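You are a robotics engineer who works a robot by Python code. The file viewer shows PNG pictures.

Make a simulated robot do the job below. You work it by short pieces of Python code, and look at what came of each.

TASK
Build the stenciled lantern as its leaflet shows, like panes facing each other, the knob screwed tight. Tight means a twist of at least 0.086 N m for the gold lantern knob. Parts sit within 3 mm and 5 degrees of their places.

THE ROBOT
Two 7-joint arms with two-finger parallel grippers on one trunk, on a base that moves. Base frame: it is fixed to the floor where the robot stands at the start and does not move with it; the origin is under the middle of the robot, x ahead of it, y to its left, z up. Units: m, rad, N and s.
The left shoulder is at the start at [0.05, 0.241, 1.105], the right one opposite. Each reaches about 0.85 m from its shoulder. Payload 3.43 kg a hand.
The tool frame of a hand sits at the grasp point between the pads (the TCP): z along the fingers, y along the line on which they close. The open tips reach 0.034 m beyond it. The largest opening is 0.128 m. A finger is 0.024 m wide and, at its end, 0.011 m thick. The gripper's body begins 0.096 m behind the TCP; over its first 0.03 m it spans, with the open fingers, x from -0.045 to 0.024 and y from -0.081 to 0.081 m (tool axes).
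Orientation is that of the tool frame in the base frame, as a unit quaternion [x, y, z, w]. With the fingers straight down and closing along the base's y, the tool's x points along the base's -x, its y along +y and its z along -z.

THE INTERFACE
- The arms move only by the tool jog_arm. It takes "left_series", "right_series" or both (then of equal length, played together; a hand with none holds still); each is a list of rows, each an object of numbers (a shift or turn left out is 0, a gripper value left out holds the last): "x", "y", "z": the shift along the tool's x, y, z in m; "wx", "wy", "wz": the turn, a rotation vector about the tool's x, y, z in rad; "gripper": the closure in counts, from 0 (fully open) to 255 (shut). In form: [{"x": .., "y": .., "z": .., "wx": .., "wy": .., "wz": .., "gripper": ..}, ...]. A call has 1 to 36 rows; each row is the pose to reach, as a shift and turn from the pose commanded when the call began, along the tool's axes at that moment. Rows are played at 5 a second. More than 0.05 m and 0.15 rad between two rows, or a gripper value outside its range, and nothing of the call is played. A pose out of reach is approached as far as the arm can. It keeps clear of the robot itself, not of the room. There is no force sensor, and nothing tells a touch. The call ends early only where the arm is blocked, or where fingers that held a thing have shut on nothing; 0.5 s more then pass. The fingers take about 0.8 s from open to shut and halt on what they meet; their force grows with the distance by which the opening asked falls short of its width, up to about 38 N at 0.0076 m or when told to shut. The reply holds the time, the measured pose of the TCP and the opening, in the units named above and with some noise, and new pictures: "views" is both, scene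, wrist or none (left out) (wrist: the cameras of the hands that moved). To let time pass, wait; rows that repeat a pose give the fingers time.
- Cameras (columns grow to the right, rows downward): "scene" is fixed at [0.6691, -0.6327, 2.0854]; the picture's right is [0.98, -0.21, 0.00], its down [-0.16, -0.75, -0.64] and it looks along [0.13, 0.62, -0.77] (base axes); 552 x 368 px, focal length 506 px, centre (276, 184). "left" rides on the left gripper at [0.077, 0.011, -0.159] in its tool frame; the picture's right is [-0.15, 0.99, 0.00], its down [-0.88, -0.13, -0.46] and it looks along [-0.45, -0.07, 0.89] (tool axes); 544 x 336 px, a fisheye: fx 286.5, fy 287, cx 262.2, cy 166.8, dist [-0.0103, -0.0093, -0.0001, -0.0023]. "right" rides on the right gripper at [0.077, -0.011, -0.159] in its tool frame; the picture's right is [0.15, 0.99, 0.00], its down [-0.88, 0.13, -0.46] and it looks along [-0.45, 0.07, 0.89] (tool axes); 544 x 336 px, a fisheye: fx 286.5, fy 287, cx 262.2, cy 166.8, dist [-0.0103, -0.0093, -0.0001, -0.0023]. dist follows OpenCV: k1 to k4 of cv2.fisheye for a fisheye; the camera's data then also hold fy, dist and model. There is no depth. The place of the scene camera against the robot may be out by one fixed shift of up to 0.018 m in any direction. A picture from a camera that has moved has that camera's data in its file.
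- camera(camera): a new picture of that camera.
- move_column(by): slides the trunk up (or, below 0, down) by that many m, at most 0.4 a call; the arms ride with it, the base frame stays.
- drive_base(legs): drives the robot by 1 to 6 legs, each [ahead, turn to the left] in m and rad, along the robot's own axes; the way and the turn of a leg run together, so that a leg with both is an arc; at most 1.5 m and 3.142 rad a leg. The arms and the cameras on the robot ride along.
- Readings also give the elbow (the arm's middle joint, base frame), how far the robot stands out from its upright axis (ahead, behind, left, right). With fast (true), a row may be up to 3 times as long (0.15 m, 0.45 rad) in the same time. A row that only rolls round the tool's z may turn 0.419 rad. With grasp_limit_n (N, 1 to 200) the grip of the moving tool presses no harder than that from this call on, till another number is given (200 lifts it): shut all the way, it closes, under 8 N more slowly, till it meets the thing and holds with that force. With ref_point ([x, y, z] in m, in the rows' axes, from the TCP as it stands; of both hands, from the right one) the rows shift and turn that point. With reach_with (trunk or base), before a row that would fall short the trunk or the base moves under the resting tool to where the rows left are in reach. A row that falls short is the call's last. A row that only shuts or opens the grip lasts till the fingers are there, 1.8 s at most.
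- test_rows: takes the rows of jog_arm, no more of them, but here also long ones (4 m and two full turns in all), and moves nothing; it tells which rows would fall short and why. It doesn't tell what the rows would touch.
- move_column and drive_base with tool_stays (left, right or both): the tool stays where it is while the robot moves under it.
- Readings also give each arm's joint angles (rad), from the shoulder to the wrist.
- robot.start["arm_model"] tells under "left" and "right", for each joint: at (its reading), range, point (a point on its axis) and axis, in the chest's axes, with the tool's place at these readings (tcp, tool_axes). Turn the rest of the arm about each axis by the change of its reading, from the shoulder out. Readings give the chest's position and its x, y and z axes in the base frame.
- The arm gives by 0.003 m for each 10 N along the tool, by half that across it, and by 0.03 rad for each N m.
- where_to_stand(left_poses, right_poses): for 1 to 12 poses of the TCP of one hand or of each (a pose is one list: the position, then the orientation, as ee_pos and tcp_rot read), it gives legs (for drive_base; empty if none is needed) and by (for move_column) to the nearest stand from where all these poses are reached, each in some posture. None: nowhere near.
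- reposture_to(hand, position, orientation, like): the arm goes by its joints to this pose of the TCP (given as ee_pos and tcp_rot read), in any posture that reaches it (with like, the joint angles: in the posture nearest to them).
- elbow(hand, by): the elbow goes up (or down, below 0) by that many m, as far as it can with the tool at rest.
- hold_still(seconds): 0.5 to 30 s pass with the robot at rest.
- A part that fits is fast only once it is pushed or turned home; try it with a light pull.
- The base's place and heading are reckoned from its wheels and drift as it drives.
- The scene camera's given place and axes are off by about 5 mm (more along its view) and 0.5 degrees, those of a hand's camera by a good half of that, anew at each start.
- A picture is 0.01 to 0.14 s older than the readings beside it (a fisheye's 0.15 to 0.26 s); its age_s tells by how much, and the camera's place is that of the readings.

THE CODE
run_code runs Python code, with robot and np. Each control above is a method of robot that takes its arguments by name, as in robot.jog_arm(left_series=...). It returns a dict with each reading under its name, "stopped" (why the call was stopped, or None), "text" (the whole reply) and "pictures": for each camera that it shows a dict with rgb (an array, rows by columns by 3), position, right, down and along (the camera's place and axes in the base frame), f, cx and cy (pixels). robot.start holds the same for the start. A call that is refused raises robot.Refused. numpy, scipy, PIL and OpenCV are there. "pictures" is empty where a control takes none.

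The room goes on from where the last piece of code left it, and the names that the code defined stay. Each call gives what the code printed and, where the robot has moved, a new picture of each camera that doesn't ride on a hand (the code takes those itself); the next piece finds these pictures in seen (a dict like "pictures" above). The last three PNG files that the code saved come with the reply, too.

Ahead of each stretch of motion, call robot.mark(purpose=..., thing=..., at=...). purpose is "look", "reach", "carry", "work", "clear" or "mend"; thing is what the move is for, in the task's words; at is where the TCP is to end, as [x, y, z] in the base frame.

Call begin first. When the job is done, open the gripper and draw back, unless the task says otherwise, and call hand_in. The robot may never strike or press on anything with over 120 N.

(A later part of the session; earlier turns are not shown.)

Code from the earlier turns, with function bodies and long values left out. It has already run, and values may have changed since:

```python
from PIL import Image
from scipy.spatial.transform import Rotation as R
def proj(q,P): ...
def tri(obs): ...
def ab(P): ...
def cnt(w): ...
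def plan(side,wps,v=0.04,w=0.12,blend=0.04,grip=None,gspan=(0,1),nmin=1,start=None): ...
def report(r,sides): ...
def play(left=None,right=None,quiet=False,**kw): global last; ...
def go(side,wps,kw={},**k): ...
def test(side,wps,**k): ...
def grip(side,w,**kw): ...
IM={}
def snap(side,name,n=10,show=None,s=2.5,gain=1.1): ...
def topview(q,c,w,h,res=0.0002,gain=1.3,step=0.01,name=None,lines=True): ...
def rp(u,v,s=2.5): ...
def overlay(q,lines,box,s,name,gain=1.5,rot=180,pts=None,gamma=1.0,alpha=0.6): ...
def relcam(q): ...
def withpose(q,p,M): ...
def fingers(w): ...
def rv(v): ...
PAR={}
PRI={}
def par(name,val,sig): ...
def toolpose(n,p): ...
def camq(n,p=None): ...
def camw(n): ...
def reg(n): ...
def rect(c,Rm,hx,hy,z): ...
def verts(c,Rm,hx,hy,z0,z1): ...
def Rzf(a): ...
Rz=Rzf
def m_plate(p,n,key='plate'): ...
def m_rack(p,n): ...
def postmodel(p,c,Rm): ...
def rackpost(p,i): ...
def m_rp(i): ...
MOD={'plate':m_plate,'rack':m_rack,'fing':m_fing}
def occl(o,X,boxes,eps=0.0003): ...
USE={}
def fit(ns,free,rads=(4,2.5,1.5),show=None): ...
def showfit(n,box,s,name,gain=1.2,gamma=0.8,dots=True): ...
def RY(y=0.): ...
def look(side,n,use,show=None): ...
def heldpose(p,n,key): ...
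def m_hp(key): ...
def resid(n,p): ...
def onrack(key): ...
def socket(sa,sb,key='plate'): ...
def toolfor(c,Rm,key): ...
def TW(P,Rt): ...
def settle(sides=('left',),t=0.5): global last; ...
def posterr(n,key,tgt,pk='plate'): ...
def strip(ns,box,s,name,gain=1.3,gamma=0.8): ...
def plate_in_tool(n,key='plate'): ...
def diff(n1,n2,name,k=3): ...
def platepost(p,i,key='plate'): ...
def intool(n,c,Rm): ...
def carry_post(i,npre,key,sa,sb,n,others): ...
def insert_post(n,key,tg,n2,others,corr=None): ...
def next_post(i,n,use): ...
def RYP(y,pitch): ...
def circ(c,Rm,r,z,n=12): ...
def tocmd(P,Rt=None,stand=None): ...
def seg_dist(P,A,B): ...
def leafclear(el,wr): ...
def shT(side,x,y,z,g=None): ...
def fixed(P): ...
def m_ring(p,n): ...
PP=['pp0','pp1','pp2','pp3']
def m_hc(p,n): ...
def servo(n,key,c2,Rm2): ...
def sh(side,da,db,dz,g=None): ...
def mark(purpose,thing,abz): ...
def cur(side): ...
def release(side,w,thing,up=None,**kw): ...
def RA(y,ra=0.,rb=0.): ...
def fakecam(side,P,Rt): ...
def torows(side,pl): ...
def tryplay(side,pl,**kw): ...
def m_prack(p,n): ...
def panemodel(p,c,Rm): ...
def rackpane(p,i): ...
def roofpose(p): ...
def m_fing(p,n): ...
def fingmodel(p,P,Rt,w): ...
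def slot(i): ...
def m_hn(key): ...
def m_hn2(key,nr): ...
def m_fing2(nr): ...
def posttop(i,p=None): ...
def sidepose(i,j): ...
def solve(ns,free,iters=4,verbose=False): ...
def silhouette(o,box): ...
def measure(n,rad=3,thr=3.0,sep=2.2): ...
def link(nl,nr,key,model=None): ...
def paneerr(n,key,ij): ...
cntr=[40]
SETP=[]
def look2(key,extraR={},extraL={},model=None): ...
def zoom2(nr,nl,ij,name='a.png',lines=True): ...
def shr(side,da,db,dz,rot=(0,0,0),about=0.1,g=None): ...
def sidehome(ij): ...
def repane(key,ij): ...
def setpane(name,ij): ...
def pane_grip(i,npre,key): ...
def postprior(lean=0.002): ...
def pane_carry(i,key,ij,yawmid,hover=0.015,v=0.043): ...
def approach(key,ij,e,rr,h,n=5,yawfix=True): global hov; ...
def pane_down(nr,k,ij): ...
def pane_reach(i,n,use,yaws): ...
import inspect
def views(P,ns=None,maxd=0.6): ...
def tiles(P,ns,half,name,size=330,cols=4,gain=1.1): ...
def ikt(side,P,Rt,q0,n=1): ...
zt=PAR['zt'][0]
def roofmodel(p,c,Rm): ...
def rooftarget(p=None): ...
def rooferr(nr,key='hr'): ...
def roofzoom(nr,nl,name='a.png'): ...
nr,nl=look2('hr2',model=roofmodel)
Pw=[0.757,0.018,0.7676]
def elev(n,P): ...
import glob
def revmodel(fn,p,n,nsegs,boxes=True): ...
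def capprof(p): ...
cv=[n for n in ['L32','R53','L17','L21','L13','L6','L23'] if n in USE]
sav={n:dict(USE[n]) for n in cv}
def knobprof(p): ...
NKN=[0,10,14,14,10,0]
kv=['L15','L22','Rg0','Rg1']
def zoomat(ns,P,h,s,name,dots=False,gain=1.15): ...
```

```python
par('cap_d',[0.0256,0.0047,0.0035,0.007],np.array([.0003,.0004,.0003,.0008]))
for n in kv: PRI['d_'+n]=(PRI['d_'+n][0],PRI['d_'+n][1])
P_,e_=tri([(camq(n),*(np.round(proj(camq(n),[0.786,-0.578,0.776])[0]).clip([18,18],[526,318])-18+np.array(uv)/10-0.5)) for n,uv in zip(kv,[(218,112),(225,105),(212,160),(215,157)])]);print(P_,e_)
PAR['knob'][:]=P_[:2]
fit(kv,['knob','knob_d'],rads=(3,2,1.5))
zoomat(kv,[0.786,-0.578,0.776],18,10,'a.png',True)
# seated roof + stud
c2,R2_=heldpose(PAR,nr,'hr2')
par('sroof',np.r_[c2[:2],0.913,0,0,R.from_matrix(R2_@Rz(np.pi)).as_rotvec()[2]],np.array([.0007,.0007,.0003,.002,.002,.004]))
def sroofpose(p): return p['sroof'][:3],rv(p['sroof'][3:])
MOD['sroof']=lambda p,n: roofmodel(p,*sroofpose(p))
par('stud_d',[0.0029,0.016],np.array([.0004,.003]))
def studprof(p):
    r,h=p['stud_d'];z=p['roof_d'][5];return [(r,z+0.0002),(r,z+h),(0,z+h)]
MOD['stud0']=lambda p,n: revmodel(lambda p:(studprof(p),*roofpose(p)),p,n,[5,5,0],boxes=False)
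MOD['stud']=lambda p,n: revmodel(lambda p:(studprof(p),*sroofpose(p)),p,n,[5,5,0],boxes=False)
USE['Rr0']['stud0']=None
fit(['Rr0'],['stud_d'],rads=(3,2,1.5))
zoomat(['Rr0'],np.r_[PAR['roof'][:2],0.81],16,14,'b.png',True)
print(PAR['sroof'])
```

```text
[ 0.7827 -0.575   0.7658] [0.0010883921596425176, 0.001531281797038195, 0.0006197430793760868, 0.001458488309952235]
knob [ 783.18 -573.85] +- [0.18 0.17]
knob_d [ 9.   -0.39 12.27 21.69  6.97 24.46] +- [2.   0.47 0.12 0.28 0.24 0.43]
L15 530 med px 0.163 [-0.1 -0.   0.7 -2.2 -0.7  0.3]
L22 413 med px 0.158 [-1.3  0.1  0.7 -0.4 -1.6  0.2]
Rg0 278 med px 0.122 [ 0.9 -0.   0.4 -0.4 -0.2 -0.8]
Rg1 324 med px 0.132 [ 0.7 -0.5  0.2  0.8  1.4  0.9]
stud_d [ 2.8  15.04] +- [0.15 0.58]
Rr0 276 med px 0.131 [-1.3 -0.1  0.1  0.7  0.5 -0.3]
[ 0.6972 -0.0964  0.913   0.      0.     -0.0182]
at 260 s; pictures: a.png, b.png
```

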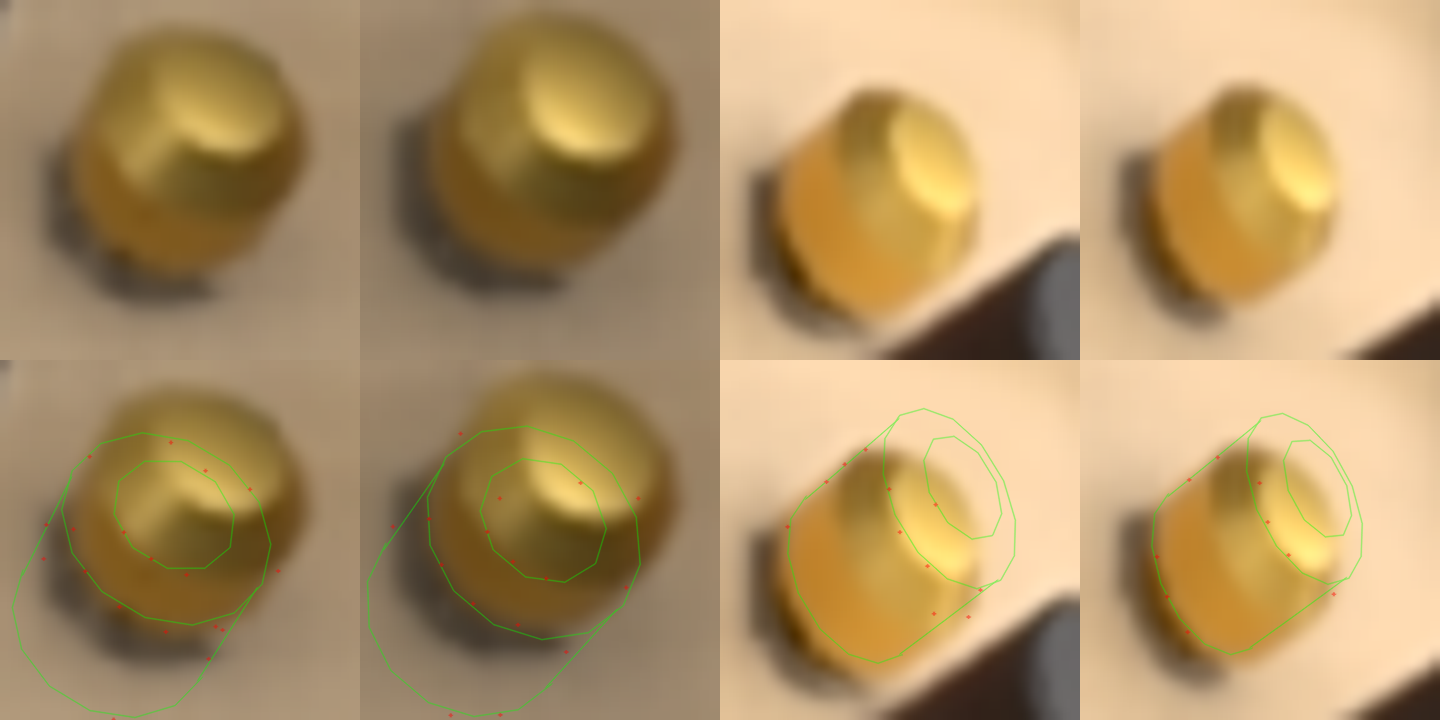

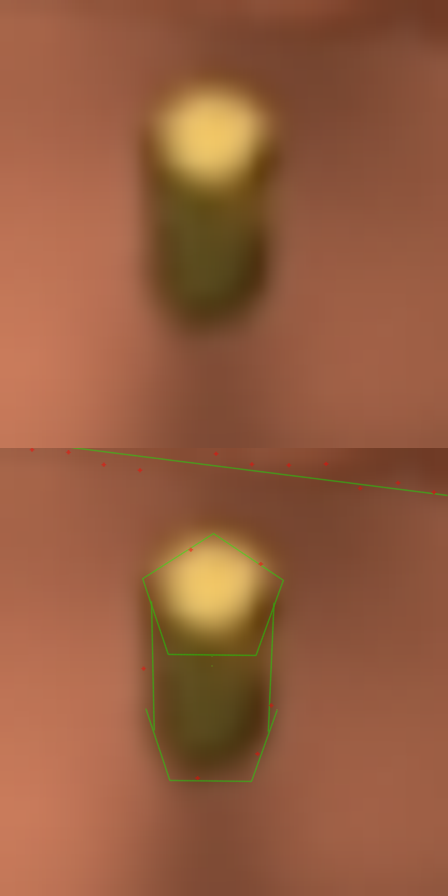

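```python
par('knob_d',[0.009,0.003,0.013,0.019,0.0075,0.026],np.array([.002,.002,.001,.003,.002,.003]))
P_,e_=tri([(camq(n),*(np.round(proj(camq(n),[0.786,-0.578,0.776])[0]).clip([18,18],[526,318])+18-np.array(uv)/10-0.5)) for n,uv in zip(kv,[(218,112),(225,105),(212,160),(215,157)])]);print(P_,e_)
PAR['knob'][:]=P_[:2]
fit(kv,['knob','knob_d'],rads=(2.5,2,1.5))
zoomat(kv,[0.786,-0.578,0.776],18,10,'a.png',True)
```

```text
[ 0.7888 -0.5807  0.7866] [0.000972959228158463, 0.0002811688541694501, 0.0006764092926193791, 0.0006606446712508273]
knob [ 789.53 -581.01] +- [0.12 0.12]
knob_d [ 9.   -1.34 12.99 19.88  7.63 25.56] +- [2.   0.3  0.09 0.24 0.16 0.25]
L15 536 med px 0.165 [-0.1 -0.   0.7 -2.2 -0.7  0.3]
L22 422 med px 0.159 [-1.2  0.1  0.7 -0.4 -1.6  0.2]
Rg0 288 med px 0.13 [ 0.9 -0.   0.4 -0.4 -0.  -0.6]
Rg1 330 med px 0.132 [ 0.7 -0.5  0.2  0.8  1.2  0.9]
at 260 s; pictures: a.png
```

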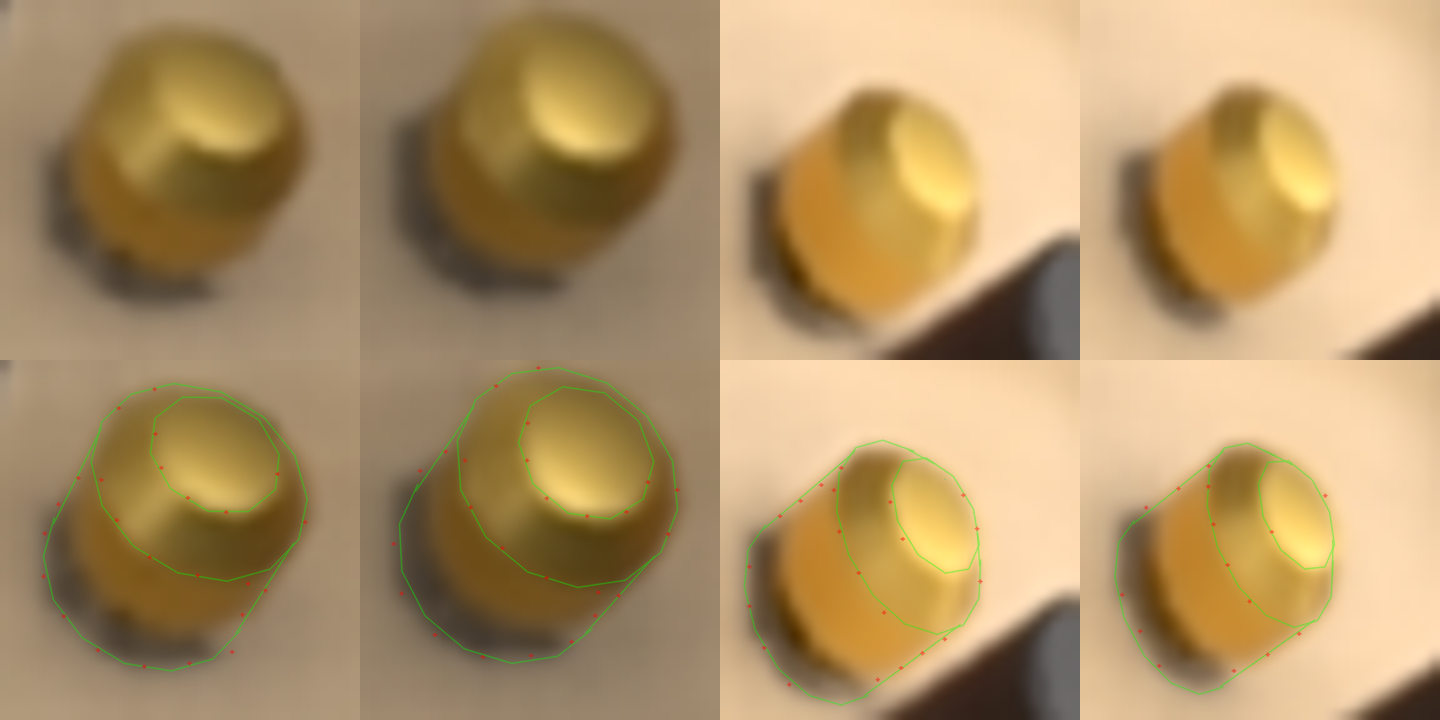

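```python
PAR['knob_d'][1]=0.006;PRI['knob_d']=(PAR['knob_d'].copy(),np.array([.002,.001,.0003,.001,.0005,.001]))
release('right',0.044,'roof')
p0,R0_=cur('right');Pw_=[0.745,-0.29,1.0]
mark('clear','roof',Pw_)
pl=plan('right',[tocmd([p0[0],p0[1],1.03],R0_),tocmd([0.715,-0.19,1.025],R0_),tocmd(Pw_,RA(-3.12))],v=0.03,blend=0.02)
tryplay('right',pl)
cw=np.r_[PAR['cap']+[0.0003,0.0035],0.802];Rl=RA(-np.pi/2-0.02,-0.02)
mark('reach','cap',cw-[0,0,0.006])
pl=plan('left',[tocmd([cw[0]-0.004,cw[1]+0.012,0.93],Rl),tocmd([cw[0],cw[1]+0.002,0.85],Rl)],v=0.03,w=0.13,blend=0.02,grip=0.066,gspan=(0.1,0.7))
pl+=plan('left',[tocmd(cw,Rl)],start=pl[-1][:2],v=0.012);print(len(pl))
tryplay('left',pl,quiet=True);settle(['left'])
LANT={'plate':None,'sroof':None,**{k:None for k in PP+SETP}}
look('left','Lc0',{'fing':None,'cap':None,**LANT},'a.png')
look('right','Rc0',{'fing':[],'stud':None,**LANT},'b.png')
```

```text
right t 263.9 stopped None abz [ 0.7461 -0.2793  0.9981] err mm [ 1.4 -2.6 -1.9] rot err mrad [ 4.5  0.4 -0.2] grip 0.0434 
   q [1.497, 0.799, -1.379, 2.157, -1.539, 1.71, 2.004] elbow [ 0.869  -0.549   1.1924] chest z 1.2034
19
left t 268.5 stopped None abz [0.741  0.0335 0.8027] err mm [-1.5 -0.9  0.7] rot err mrad [2.9 0.3 0.3] grip 0.0656 
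   q [1.265, 0.152, -1.574, 0.906, 1.377, -1.342, -1.487] elbow [0.4506 0.0371 1.1075] chest z 1.2014
at 269 s; pictures: scene, a.png, b.png
```

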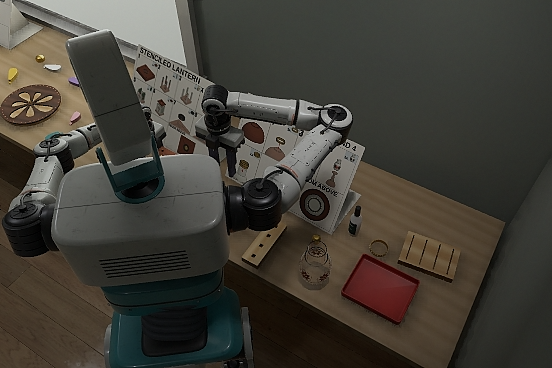

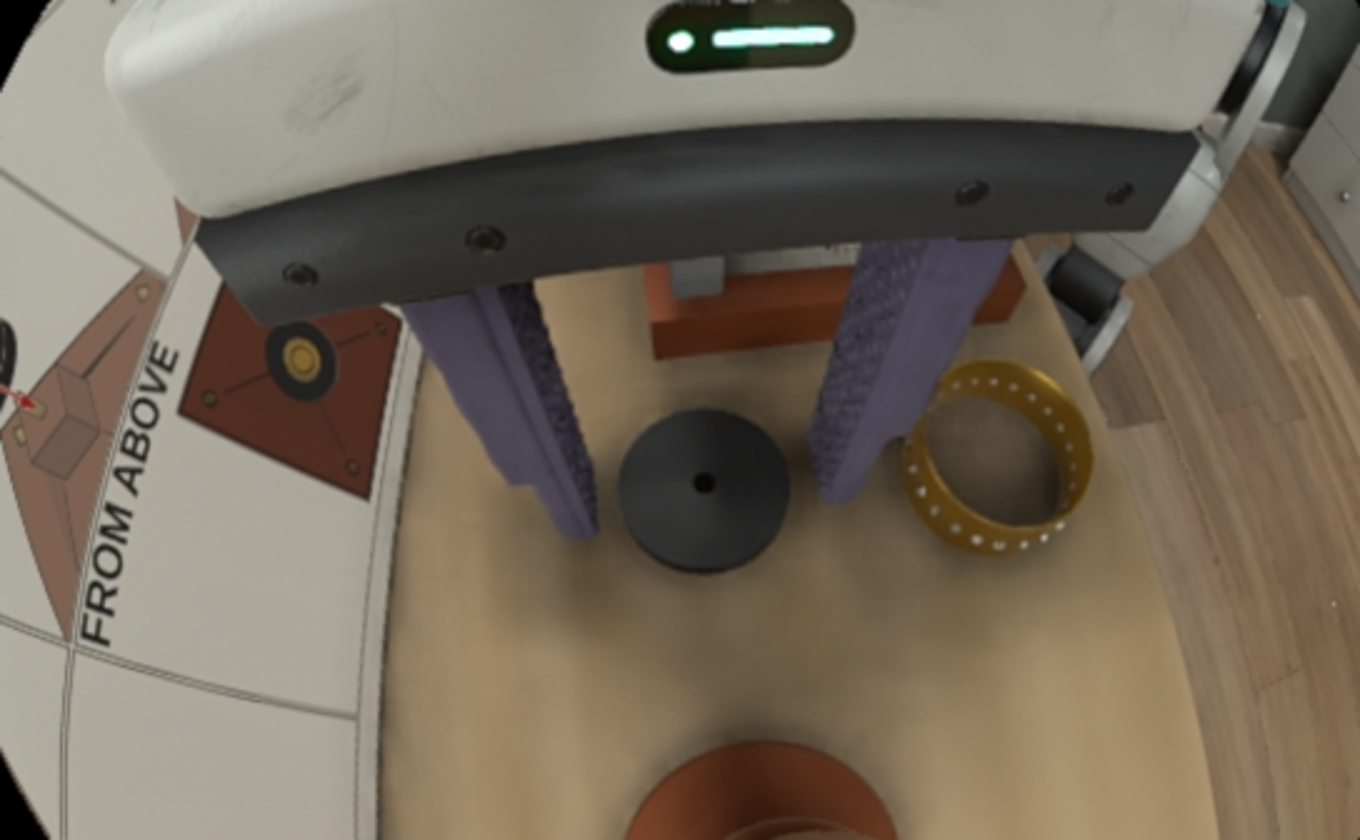

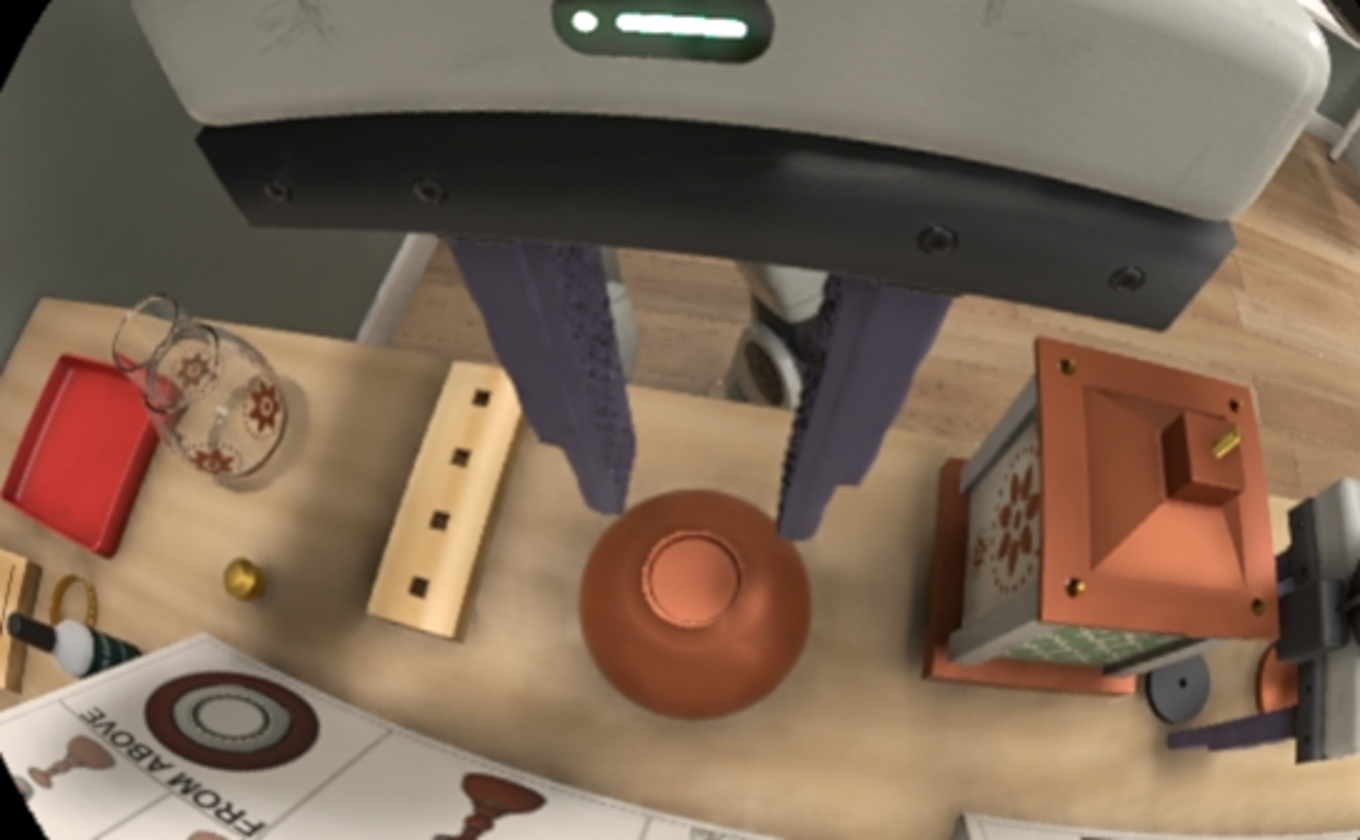

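```python
MOD['fing@Lc0']=m_fing2('Lc0');USE['Rc0']['fing@Lc0']=None;USE['Rc0']['cap']=None;USE['Rc0']['knob']=None
fit(['Lc0','Rc0'],['cap','sroof','stud_d','cap_d'],rads=(3,2,1.5))
intool('Lc0',np.r_[PAR['cap'],zt],Rz(-np.pi/2-0.02));print(toolpose('Lc0',PAR)[0],cur('left')[0])
zoomat(['Lc0','Rc0'],[0.77,0.018,0.765],55,6,'a.png',True)
showfit('Rc0',(20,50,190,210),6,'b.png',dots=False);None
```

```text
cap [756.92  17.54] +- [0.14 0.16]
sroof [698.1  -97.86 913.24   1.44  -0.63 -21.28] +- [0.15 0.19 0.23 1.32 1.38 1.5 ]
stud_d [ 2.94 14.38] +- [0.19 0.66]
cap_d [26.    4.94  3.27  6.49] +- [0.12 0.29 0.13 0.47]
Lc0 195 med px 0.151 [ 0.9 -0.4 -0.5  0.  -0.2  0.7]
Rc0 472 med px 0.136 [ 0.6  0.6  0.4 -1.2  0.5 -0.1]
bottom in tool [-1.48  0.42 39.97] rot [ 1.1 17.1  1.1]
[0.7565 0.0197 0.8023] [0.7565 0.0208 0.802 ]
at 269 s; pictures: a.png, b.png
```

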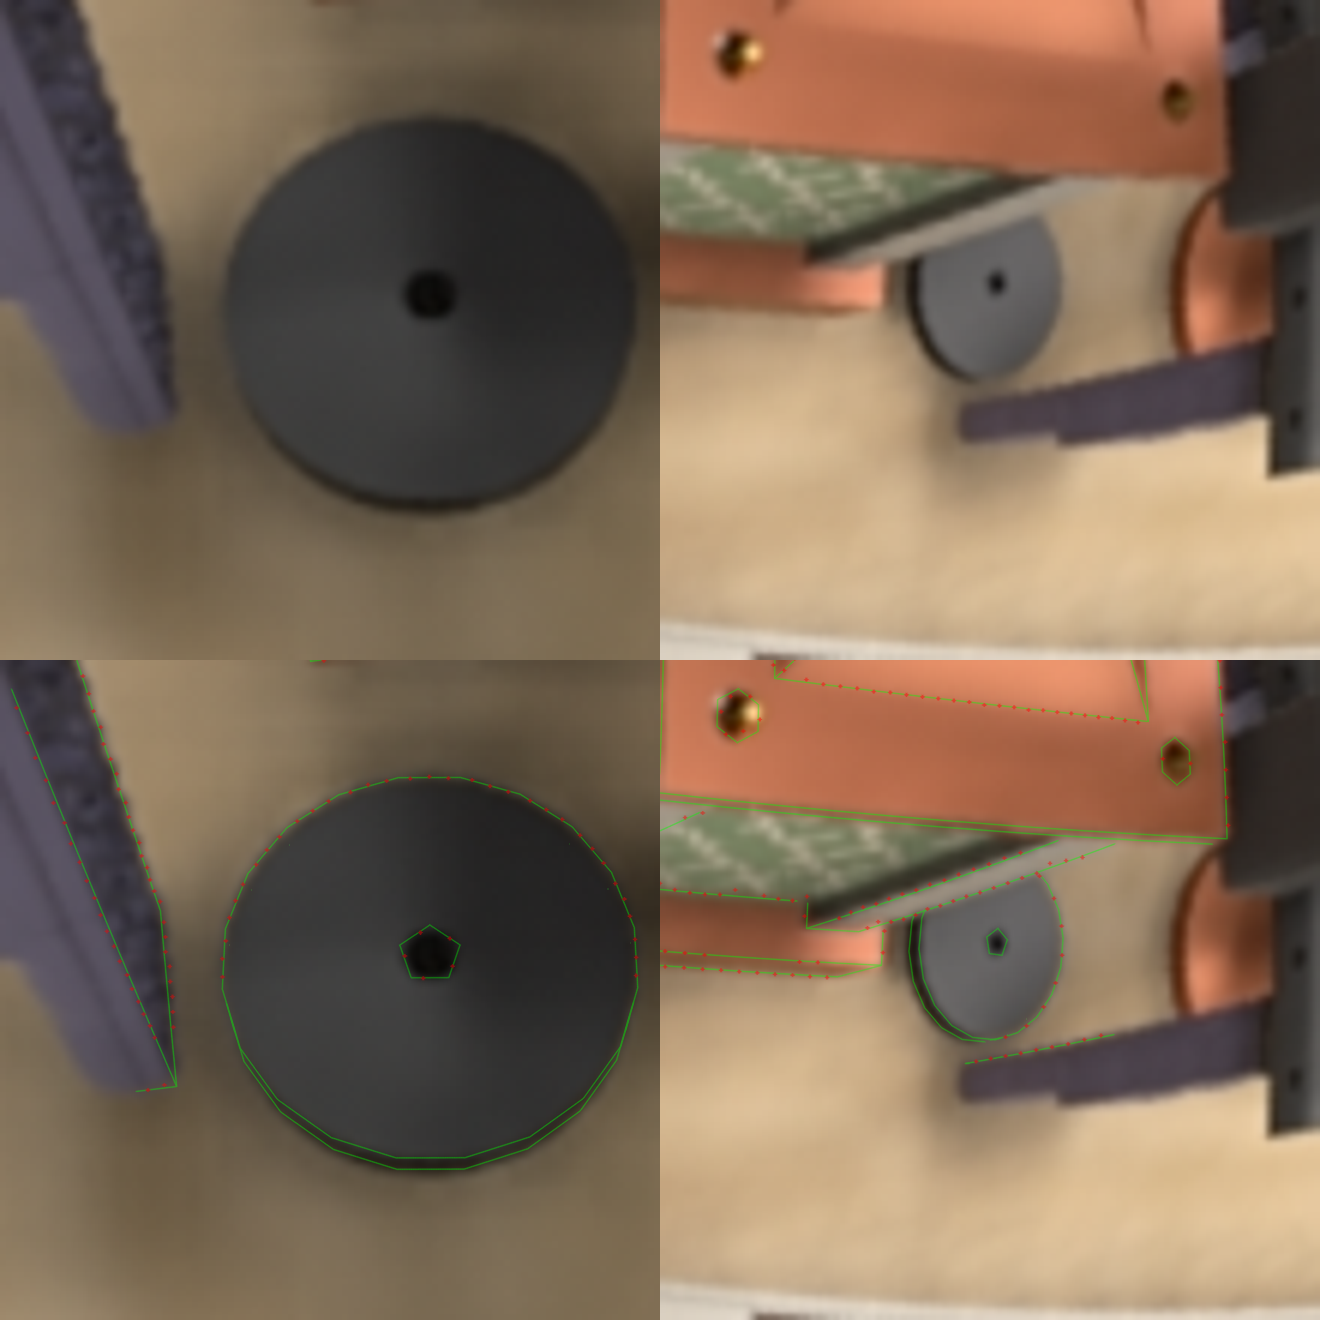

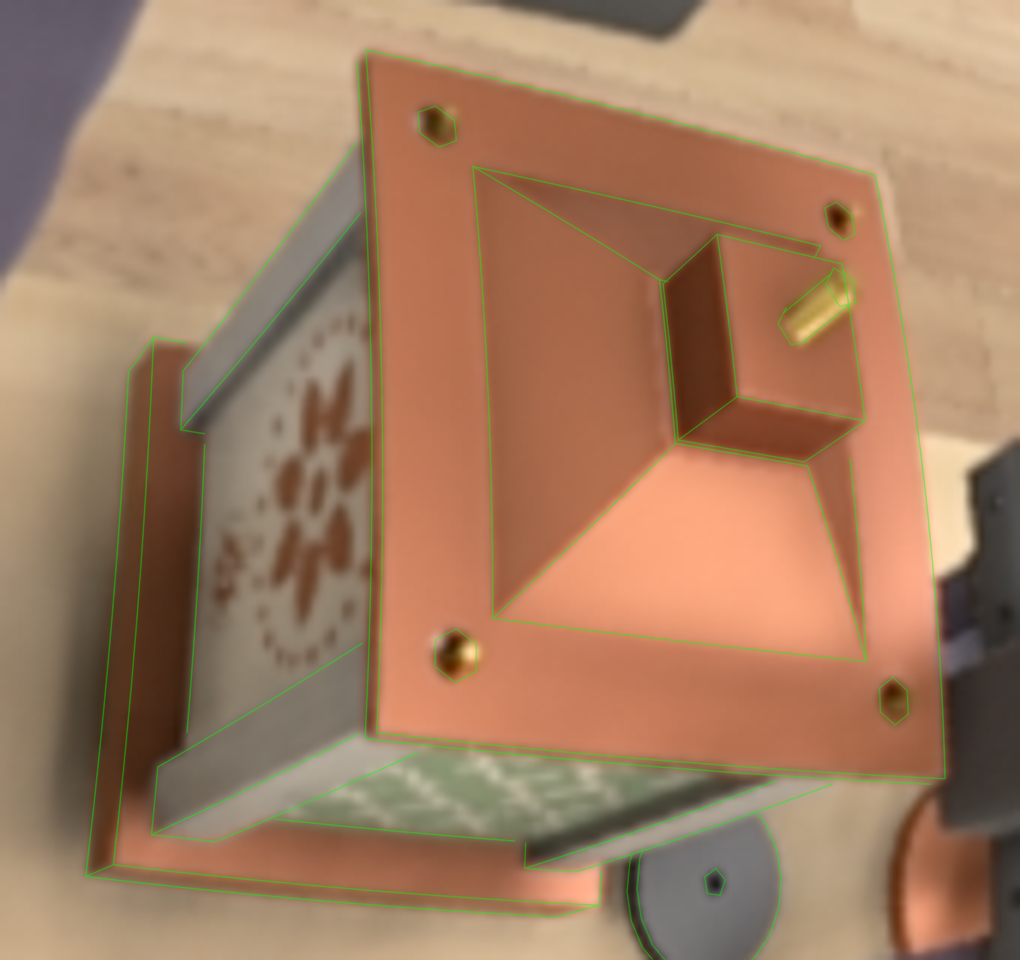

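```python
r=play(left=[sh('left',0.3,0,-1.5,cnt(0.064)),sh('left',0.3,0,-4.2,cnt(0.061)),sh('left',0.3,0,-5.8,cnt(0.058)),sh('left',0.3,0,-5.8,cnt(0.056)),sh('left',0.3,0,-5.8,255)],grasp_limit_n=16,quiet=True);settle(['left'])
par('hc',[-0.0015,0,0.0345,0.001,0.017,0.0],np.array([.0015,.0005,.001,.005,.008,.0001]))
def capheld(key,nl): return lambda p,n: revmodel(lambda p:(capprof(p),*heldpose(p,nl or n,key)),p,n,[0,20,20,6])
MOD['hc']=capheld('hc',None)
look('left','Lc1',{'fing':None,'hc':None,**LANT})
fit(['Lc1'],['hc'],rads=(3,2,1.5));print(heldpose(PAR,'Lc1','hc')[0])
showfit('Lc1',(190,70,340,200),8,'a.png',dots=True);None
```

```text
left t 270.8 stopped None abz [0.7411 0.0351 0.7966] err mm [-1.7  0.7  0.4] rot err mrad [ 3.7 -1.5  2.2] grip 0.0496 
   q [1.255, 0.145, -1.574, 0.887, 1.372, -1.333, -1.497] elbow [0.4501 0.0336 1.1048] chest z 1.2014
hc [-2.29 -0.13 33.78  1.39 14.38 -0.  ] +- [0.39 0.1  0.72 4.44 6.98 0.1 ]
Lc1 173 med px 0.111 [ 0.9 -1.   0.1 -0.3  0.2  1.3]
[0.7563 0.0178 0.7628]
at 271 s; pictures: scene, a.png
```

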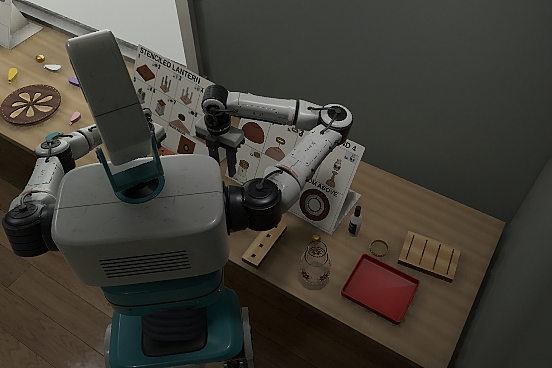

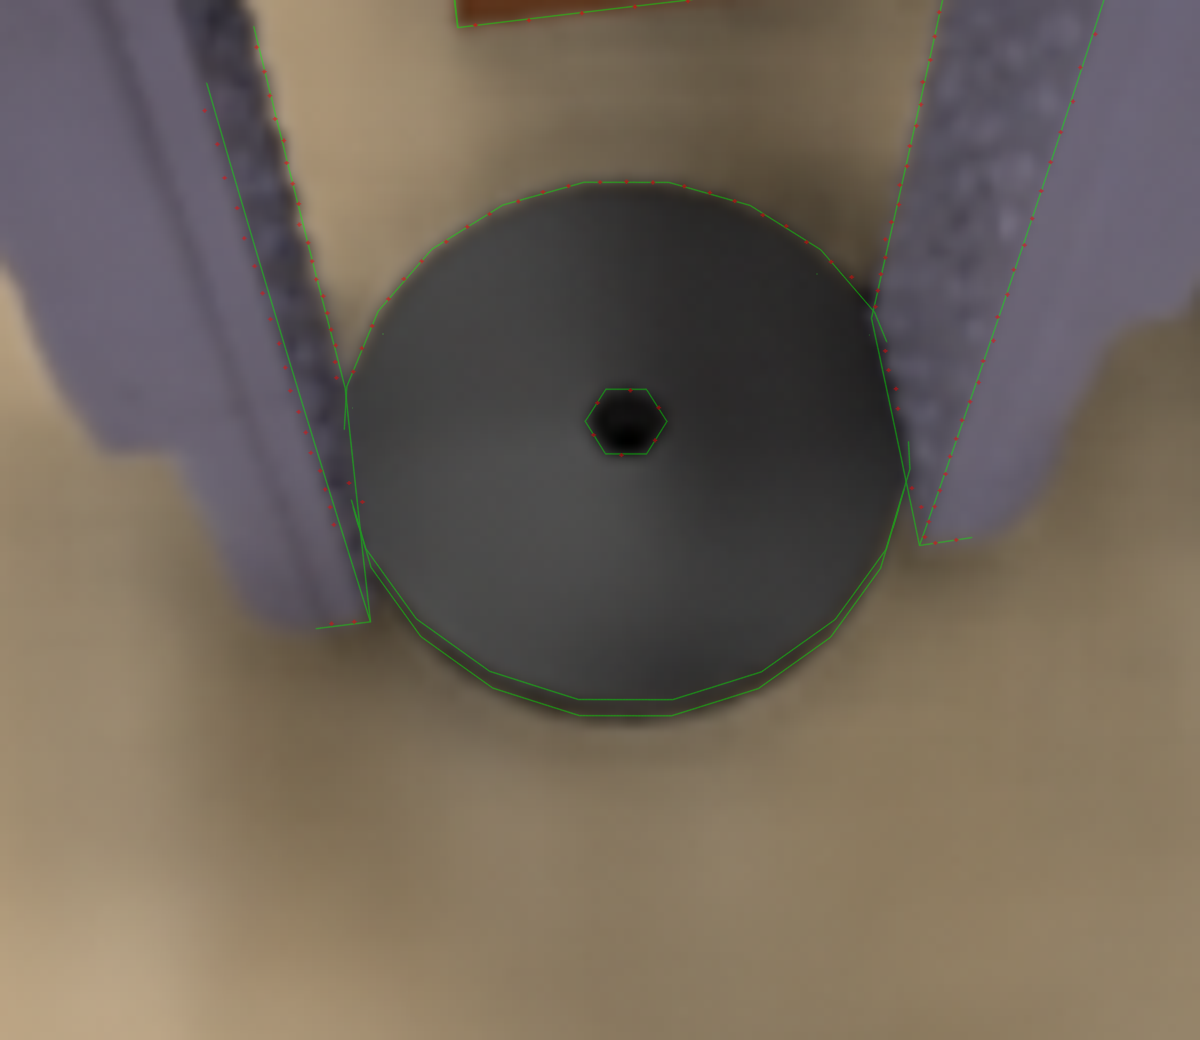

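```python
def studtop(p=None):
    p=p or PAR;c,Rm=sroofpose(p);return c+Rm[:,2]*(p['roof_d'][5]+p['stud_d'][1])
P,Rt=toolfor(studtop()+[0,0,0.006],Rz(-np.pi/2-0.02),'hc');p0,R0_=cur('left');print(P)
mark('carry','cap',P-[0,0,0.02])
pl=plan('left',[tocmd([p0[0],p0[1]+0.002,0.82],R0_)],v=0.011)
pl+=plan('left',[tocmd([p0[0]-0.003,p0[1]+0.004,0.97],R0_),tocmd([0.735,-0.02,1.03],Rt),tocmd(np.r_[P[:2],1.03],Rt)],start=pl[-1][:2],v=0.027,blend=0.025)
pl+=plan('left',[tocmd(P,Rt)],start=pl[-1][:2],v=0.008);print(len(pl))
tryplay('left',pl,quiet=True);settle(['left'])
def lookcap(key):
    cntr[0]+=1;nr,nl='R%d'%cntr[0],'L%d'%cntr[0]
    look('left',nl,{'fing':[],key:None,'stud':None,**LANT})
    MOD[key+'@'+nl]=capheld(key,nl);MOD['fing@'+nl]=m_fing2(nl)
    look('right',nr,{'fing':[],key+'@'+nl:None,'fing@'+nl:None,'stud':None,**LANT})
    for n in (nl,nr): PRI['d_'+n]=(np.zeros(6),np.r_[[0.0008]*3,[0.0015]*3])
    return nr,nl
def caperr(nl,key):
    c,Rm=heldpose(PAR,nl,key);e=(c-studtop())*1e3;print('cap bottom - stud top',np.round(e,2),'axis',np.round(Rm[:,2]*1e3,1));return e
PRI['hc']=(PAR['hc'].copy(),np.array([.001,.0004,.001,.006,.03,.0001]));PRI['sroof']=(PAR['sroof'].copy(),np.array([.0005,.0005,.0003,.002,.002,.003]))
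nr,nl=lookcap('hc');hov=[nr,nl]
fit(hov+['Rc0'],['hc','sroof'],rads=(4,2.5,1.5));e=caperr(nl,'hc')
zoomat([nl,nr],studtop(),58,6,'a.png',True)
```

```text
[ 0.6982 -0.0952  1.0078]
21
left t 275.8 stopped None abz [ 0.6889 -0.085   1.0085] err mm [-0.5 -0.8  0.7] rot err mrad [-2.  -0.7  2.2] grip 0.0496 
   q [1.571, 0.274, -1.44, 1.583, 1.587, -1.689, -0.949] elbow [0.4317 0.069  1.2044] chest z 1.2019
hc [-1.11  0.01 31.72 -1.    8.77  0.  ] +- [0.12 0.09 0.2  4.52 5.26 0.1 ]
sroof [698.12 -97.9  913.48   2.45  -1.14 -20.47] +- [0.11 0.13 0.18 1.1  1.14 0.99]
R65 481 med px 0.132 [ 1.   0.6  0.5 -1.5  1.8  0.1]
L65 184 med px 0.13 [ 0.5 -1.1 -1.4  1.8  1.1  1.8]
Rc0 470 med px 0.141 [ 0.6  0.5  0.6 -1.   0.3 -0. ]
cap bottom - stud top [ 0.33 -0.48  7.19] axis [  -1.7    6.  1000. ]
at 276 s; pictures: scene, a.png
```

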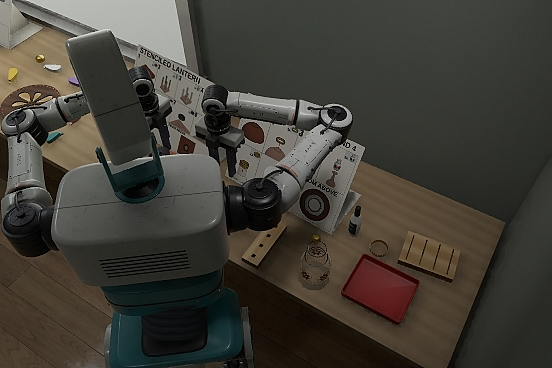

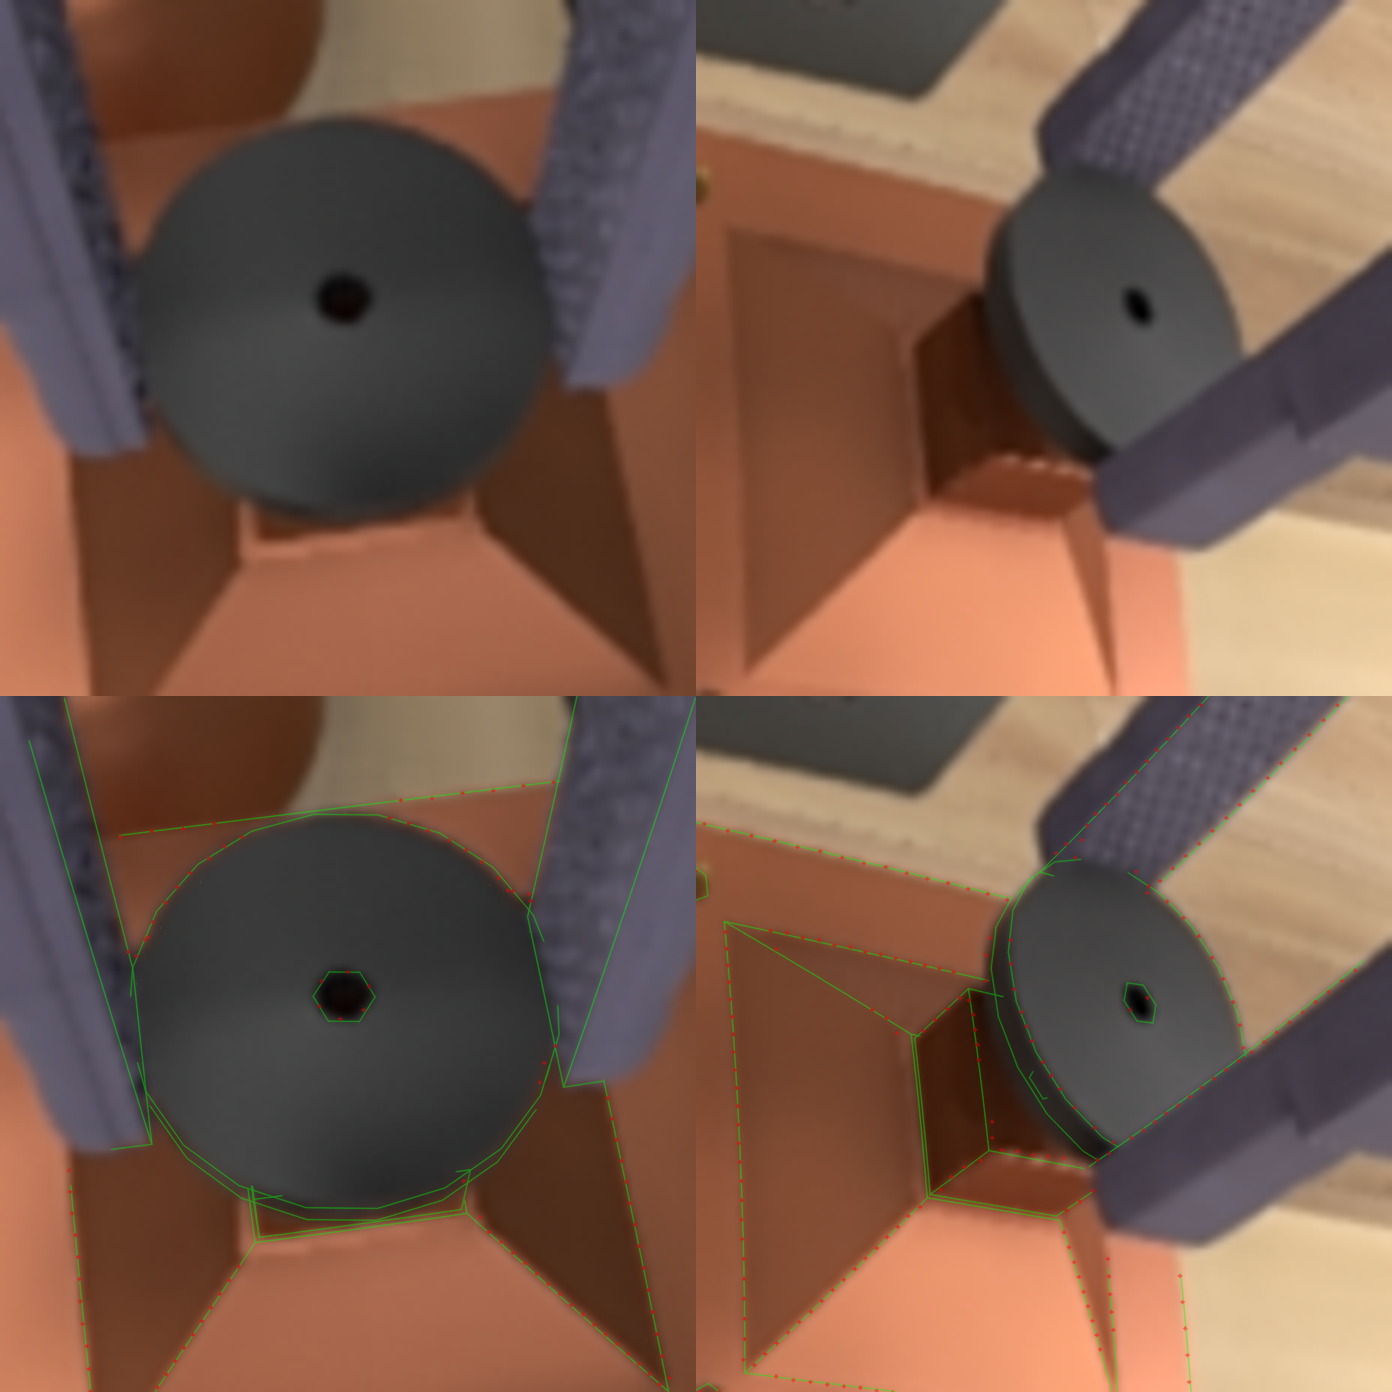

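```python
par('cap_d',[0.0258,0.0068,0.0034,0.0084],np.array([.0004,.001,.0003,.0015]));PAR['hc'][2]=0.0337;PRI['hc'][0][2]=0.0340;PRI['hc'][1][2]=0.0006
PAR['roof_e'][2]=0.0165;PRI['roof_e'][0][2]=0.0165;PRI['roof_e'][1][2]=0.0003
fit(hov+['Rc0','Lc0','Rr0'],['hc','sroof','cap','cap_d','roof_e','roof_d','roof','stud_d'],rads=(2.5,1.5));e=caperr(nl,'hc')
zoomat([nl,nr],studtop(),58,6,'a.png',True)
```

```text
hc [-1.42  0.03 33.86  2.07 16.51 -0.  ] +- [0.13 0.08 0.26 4.47 5.27 0.1 ]
sroof [697.89 -97.62 913.52   2.    -1.53 -20.56] +- [0.12 0.14 0.25 1.16 1.18 0.97]
cap [757.08  18.37] +- [0.13 0.13]
cap_d [25.77  6.98  3.21  8.26] +- [0.06 0.23 0.08 0.3 ]
roof_e [49.83  3.86 17.03] +- [0.07 0.06 0.06]
roof_d [63.76  4.15 42.81 14.52 21.21 40.44] +- [0.07 0.31 0.04 0.04 0.33 0.31]
roof [ 997.84 -719.61  -32.65] +- [0.4  0.41 1.49]
stud_d [ 2.86 14.94] +- [0.13 0.56]
R65 486 med px 0.125 [ 1.1  0.5  0.9 -1.6  1.9 -0.1]
L65 207 med px 0.101 [ 0.2 -0.7 -1.1  2.   0.8  1.9]
Rc0 474 med px 0.138 [ 0.8  0.3  0.8 -0.2  0.5  0. ]
Lc0 213 med px 0.148 [ 0.9 -0.4 -0.5  0.1 -0.2  0.5]
Rr0 336 med px 0.145 [-0.  -0.   0.5  0.6  0.6  0. ]
cap bottom - stud top [ 0.38 -0.75  4.81] axis [   1.   -2. 1000.]
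at 276 s; pictures: a.png
```

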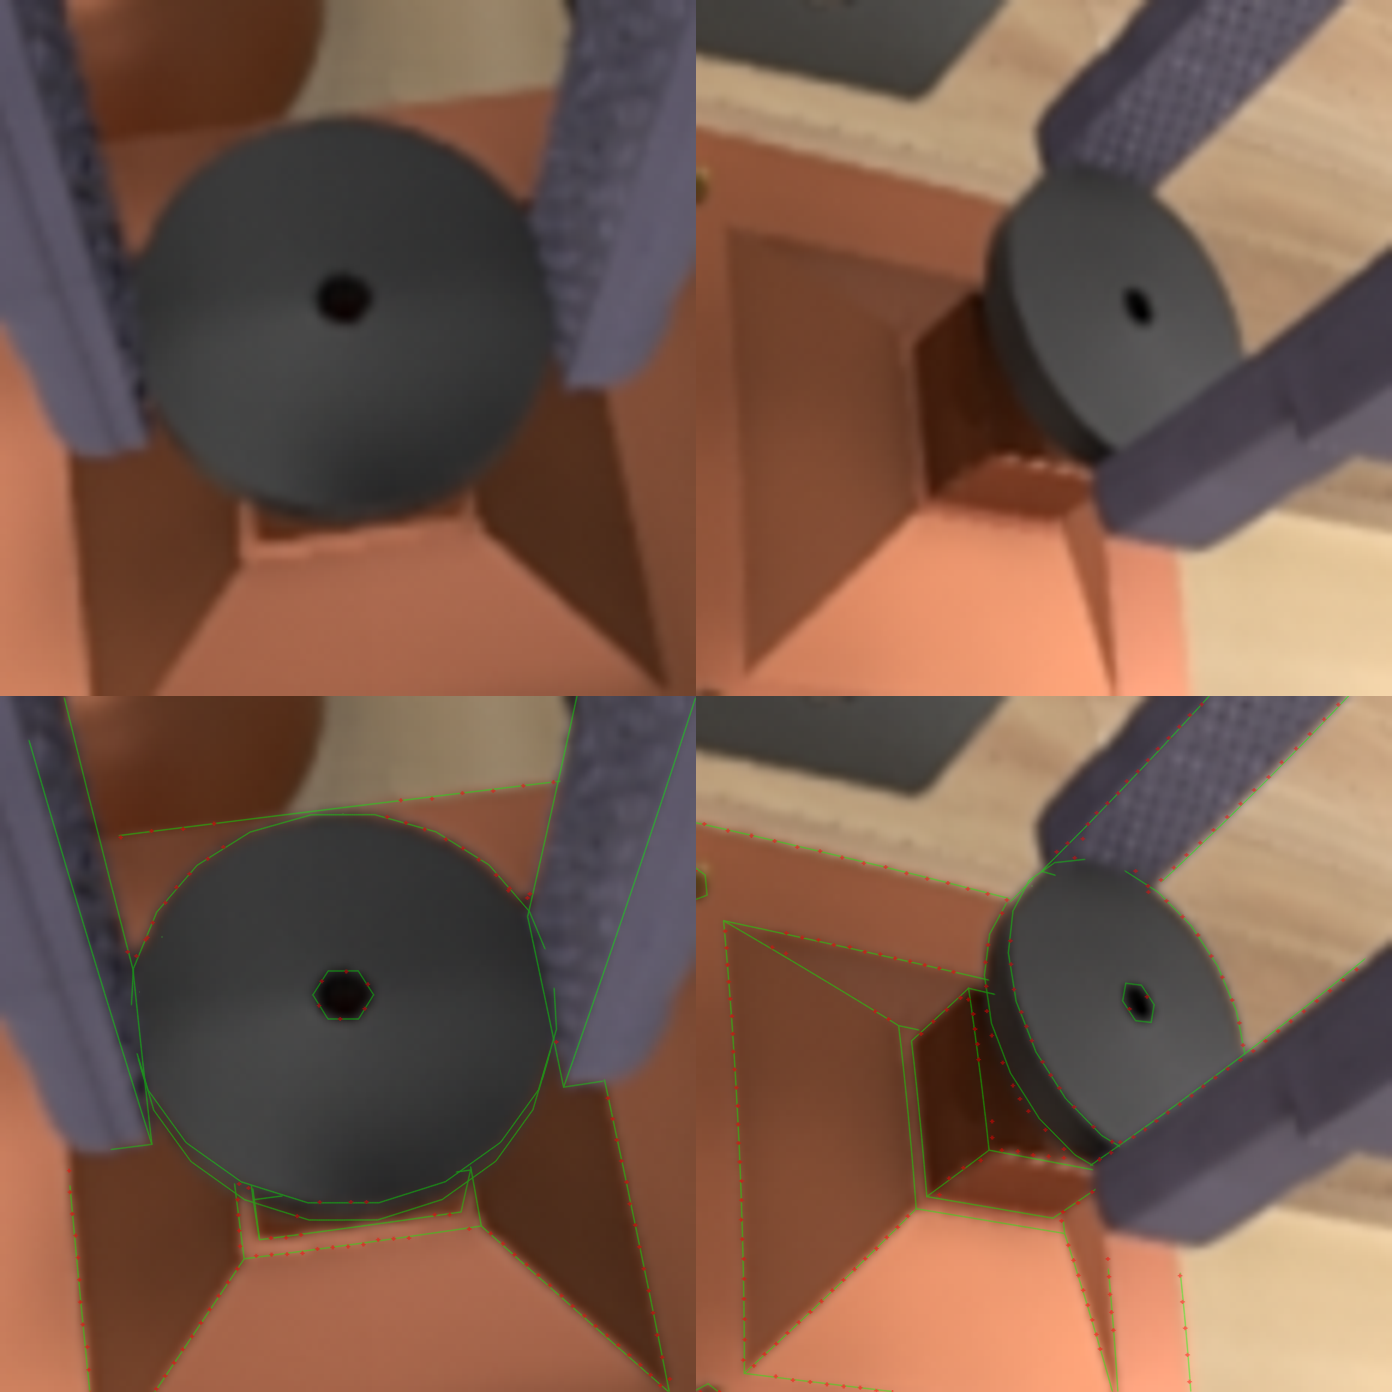

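```python
d=e[2]-1.5
play(left=[sh('left',-e[0],-e[1],-d*x) for x in (0.25,0.7,1.0)],quiet=True);settle(['left'])
nr,nl=lookcap('hc');hov=[nr,nl]+hov
fit(hov,['hc','sroof'],rads=(3,1.5));e=caperr(nl,'hc')
zoomat([nl,nr],studtop(),30,10,'a.png',False,gain=1.6)
```

```text
left t 277.1 stopped None abz [ 0.6897 -0.0831  1.004 ] err mm [ 0.7  0.3 -0.5] rot err mrad [-2.  -0.7  2.2] grip 0.0496 
   q [1.566, 0.278, -1.443, 1.587, 1.581, -1.684, -0.951] elbow [0.4297 0.0707 1.2013] chest z 1.2019
hc [-1.4   0.03 33.88  2.64 16.01 -0.  ] +- [0.08 0.06 0.13 3.59 3.65 0.1 ]
sroof [697.85 -97.52 913.46   2.02  -1.48 -19.47] +- [0.1  0.11 0.19 1.12 1.13 0.89]
R66 489 med px 0.127 [ 1.   0.6  1.  -1.9  1.6  0.3]
L66 208 med px 0.116 [-0.6 -1.5 -0.1  1.5  1.   2.3]
R65 495 med px 0.125 [ 1.1  0.6  1.  -1.9  1.8  0.2]
L65 206 med px 0.09 [ 0.1 -0.6 -1.2  1.6  0.7  2.3]
cap bottom - stud top [-0.03  0.35  1.21] axis [   1.9   -1.  1000. ]
at 277 s; pictures: scene, a.png
```

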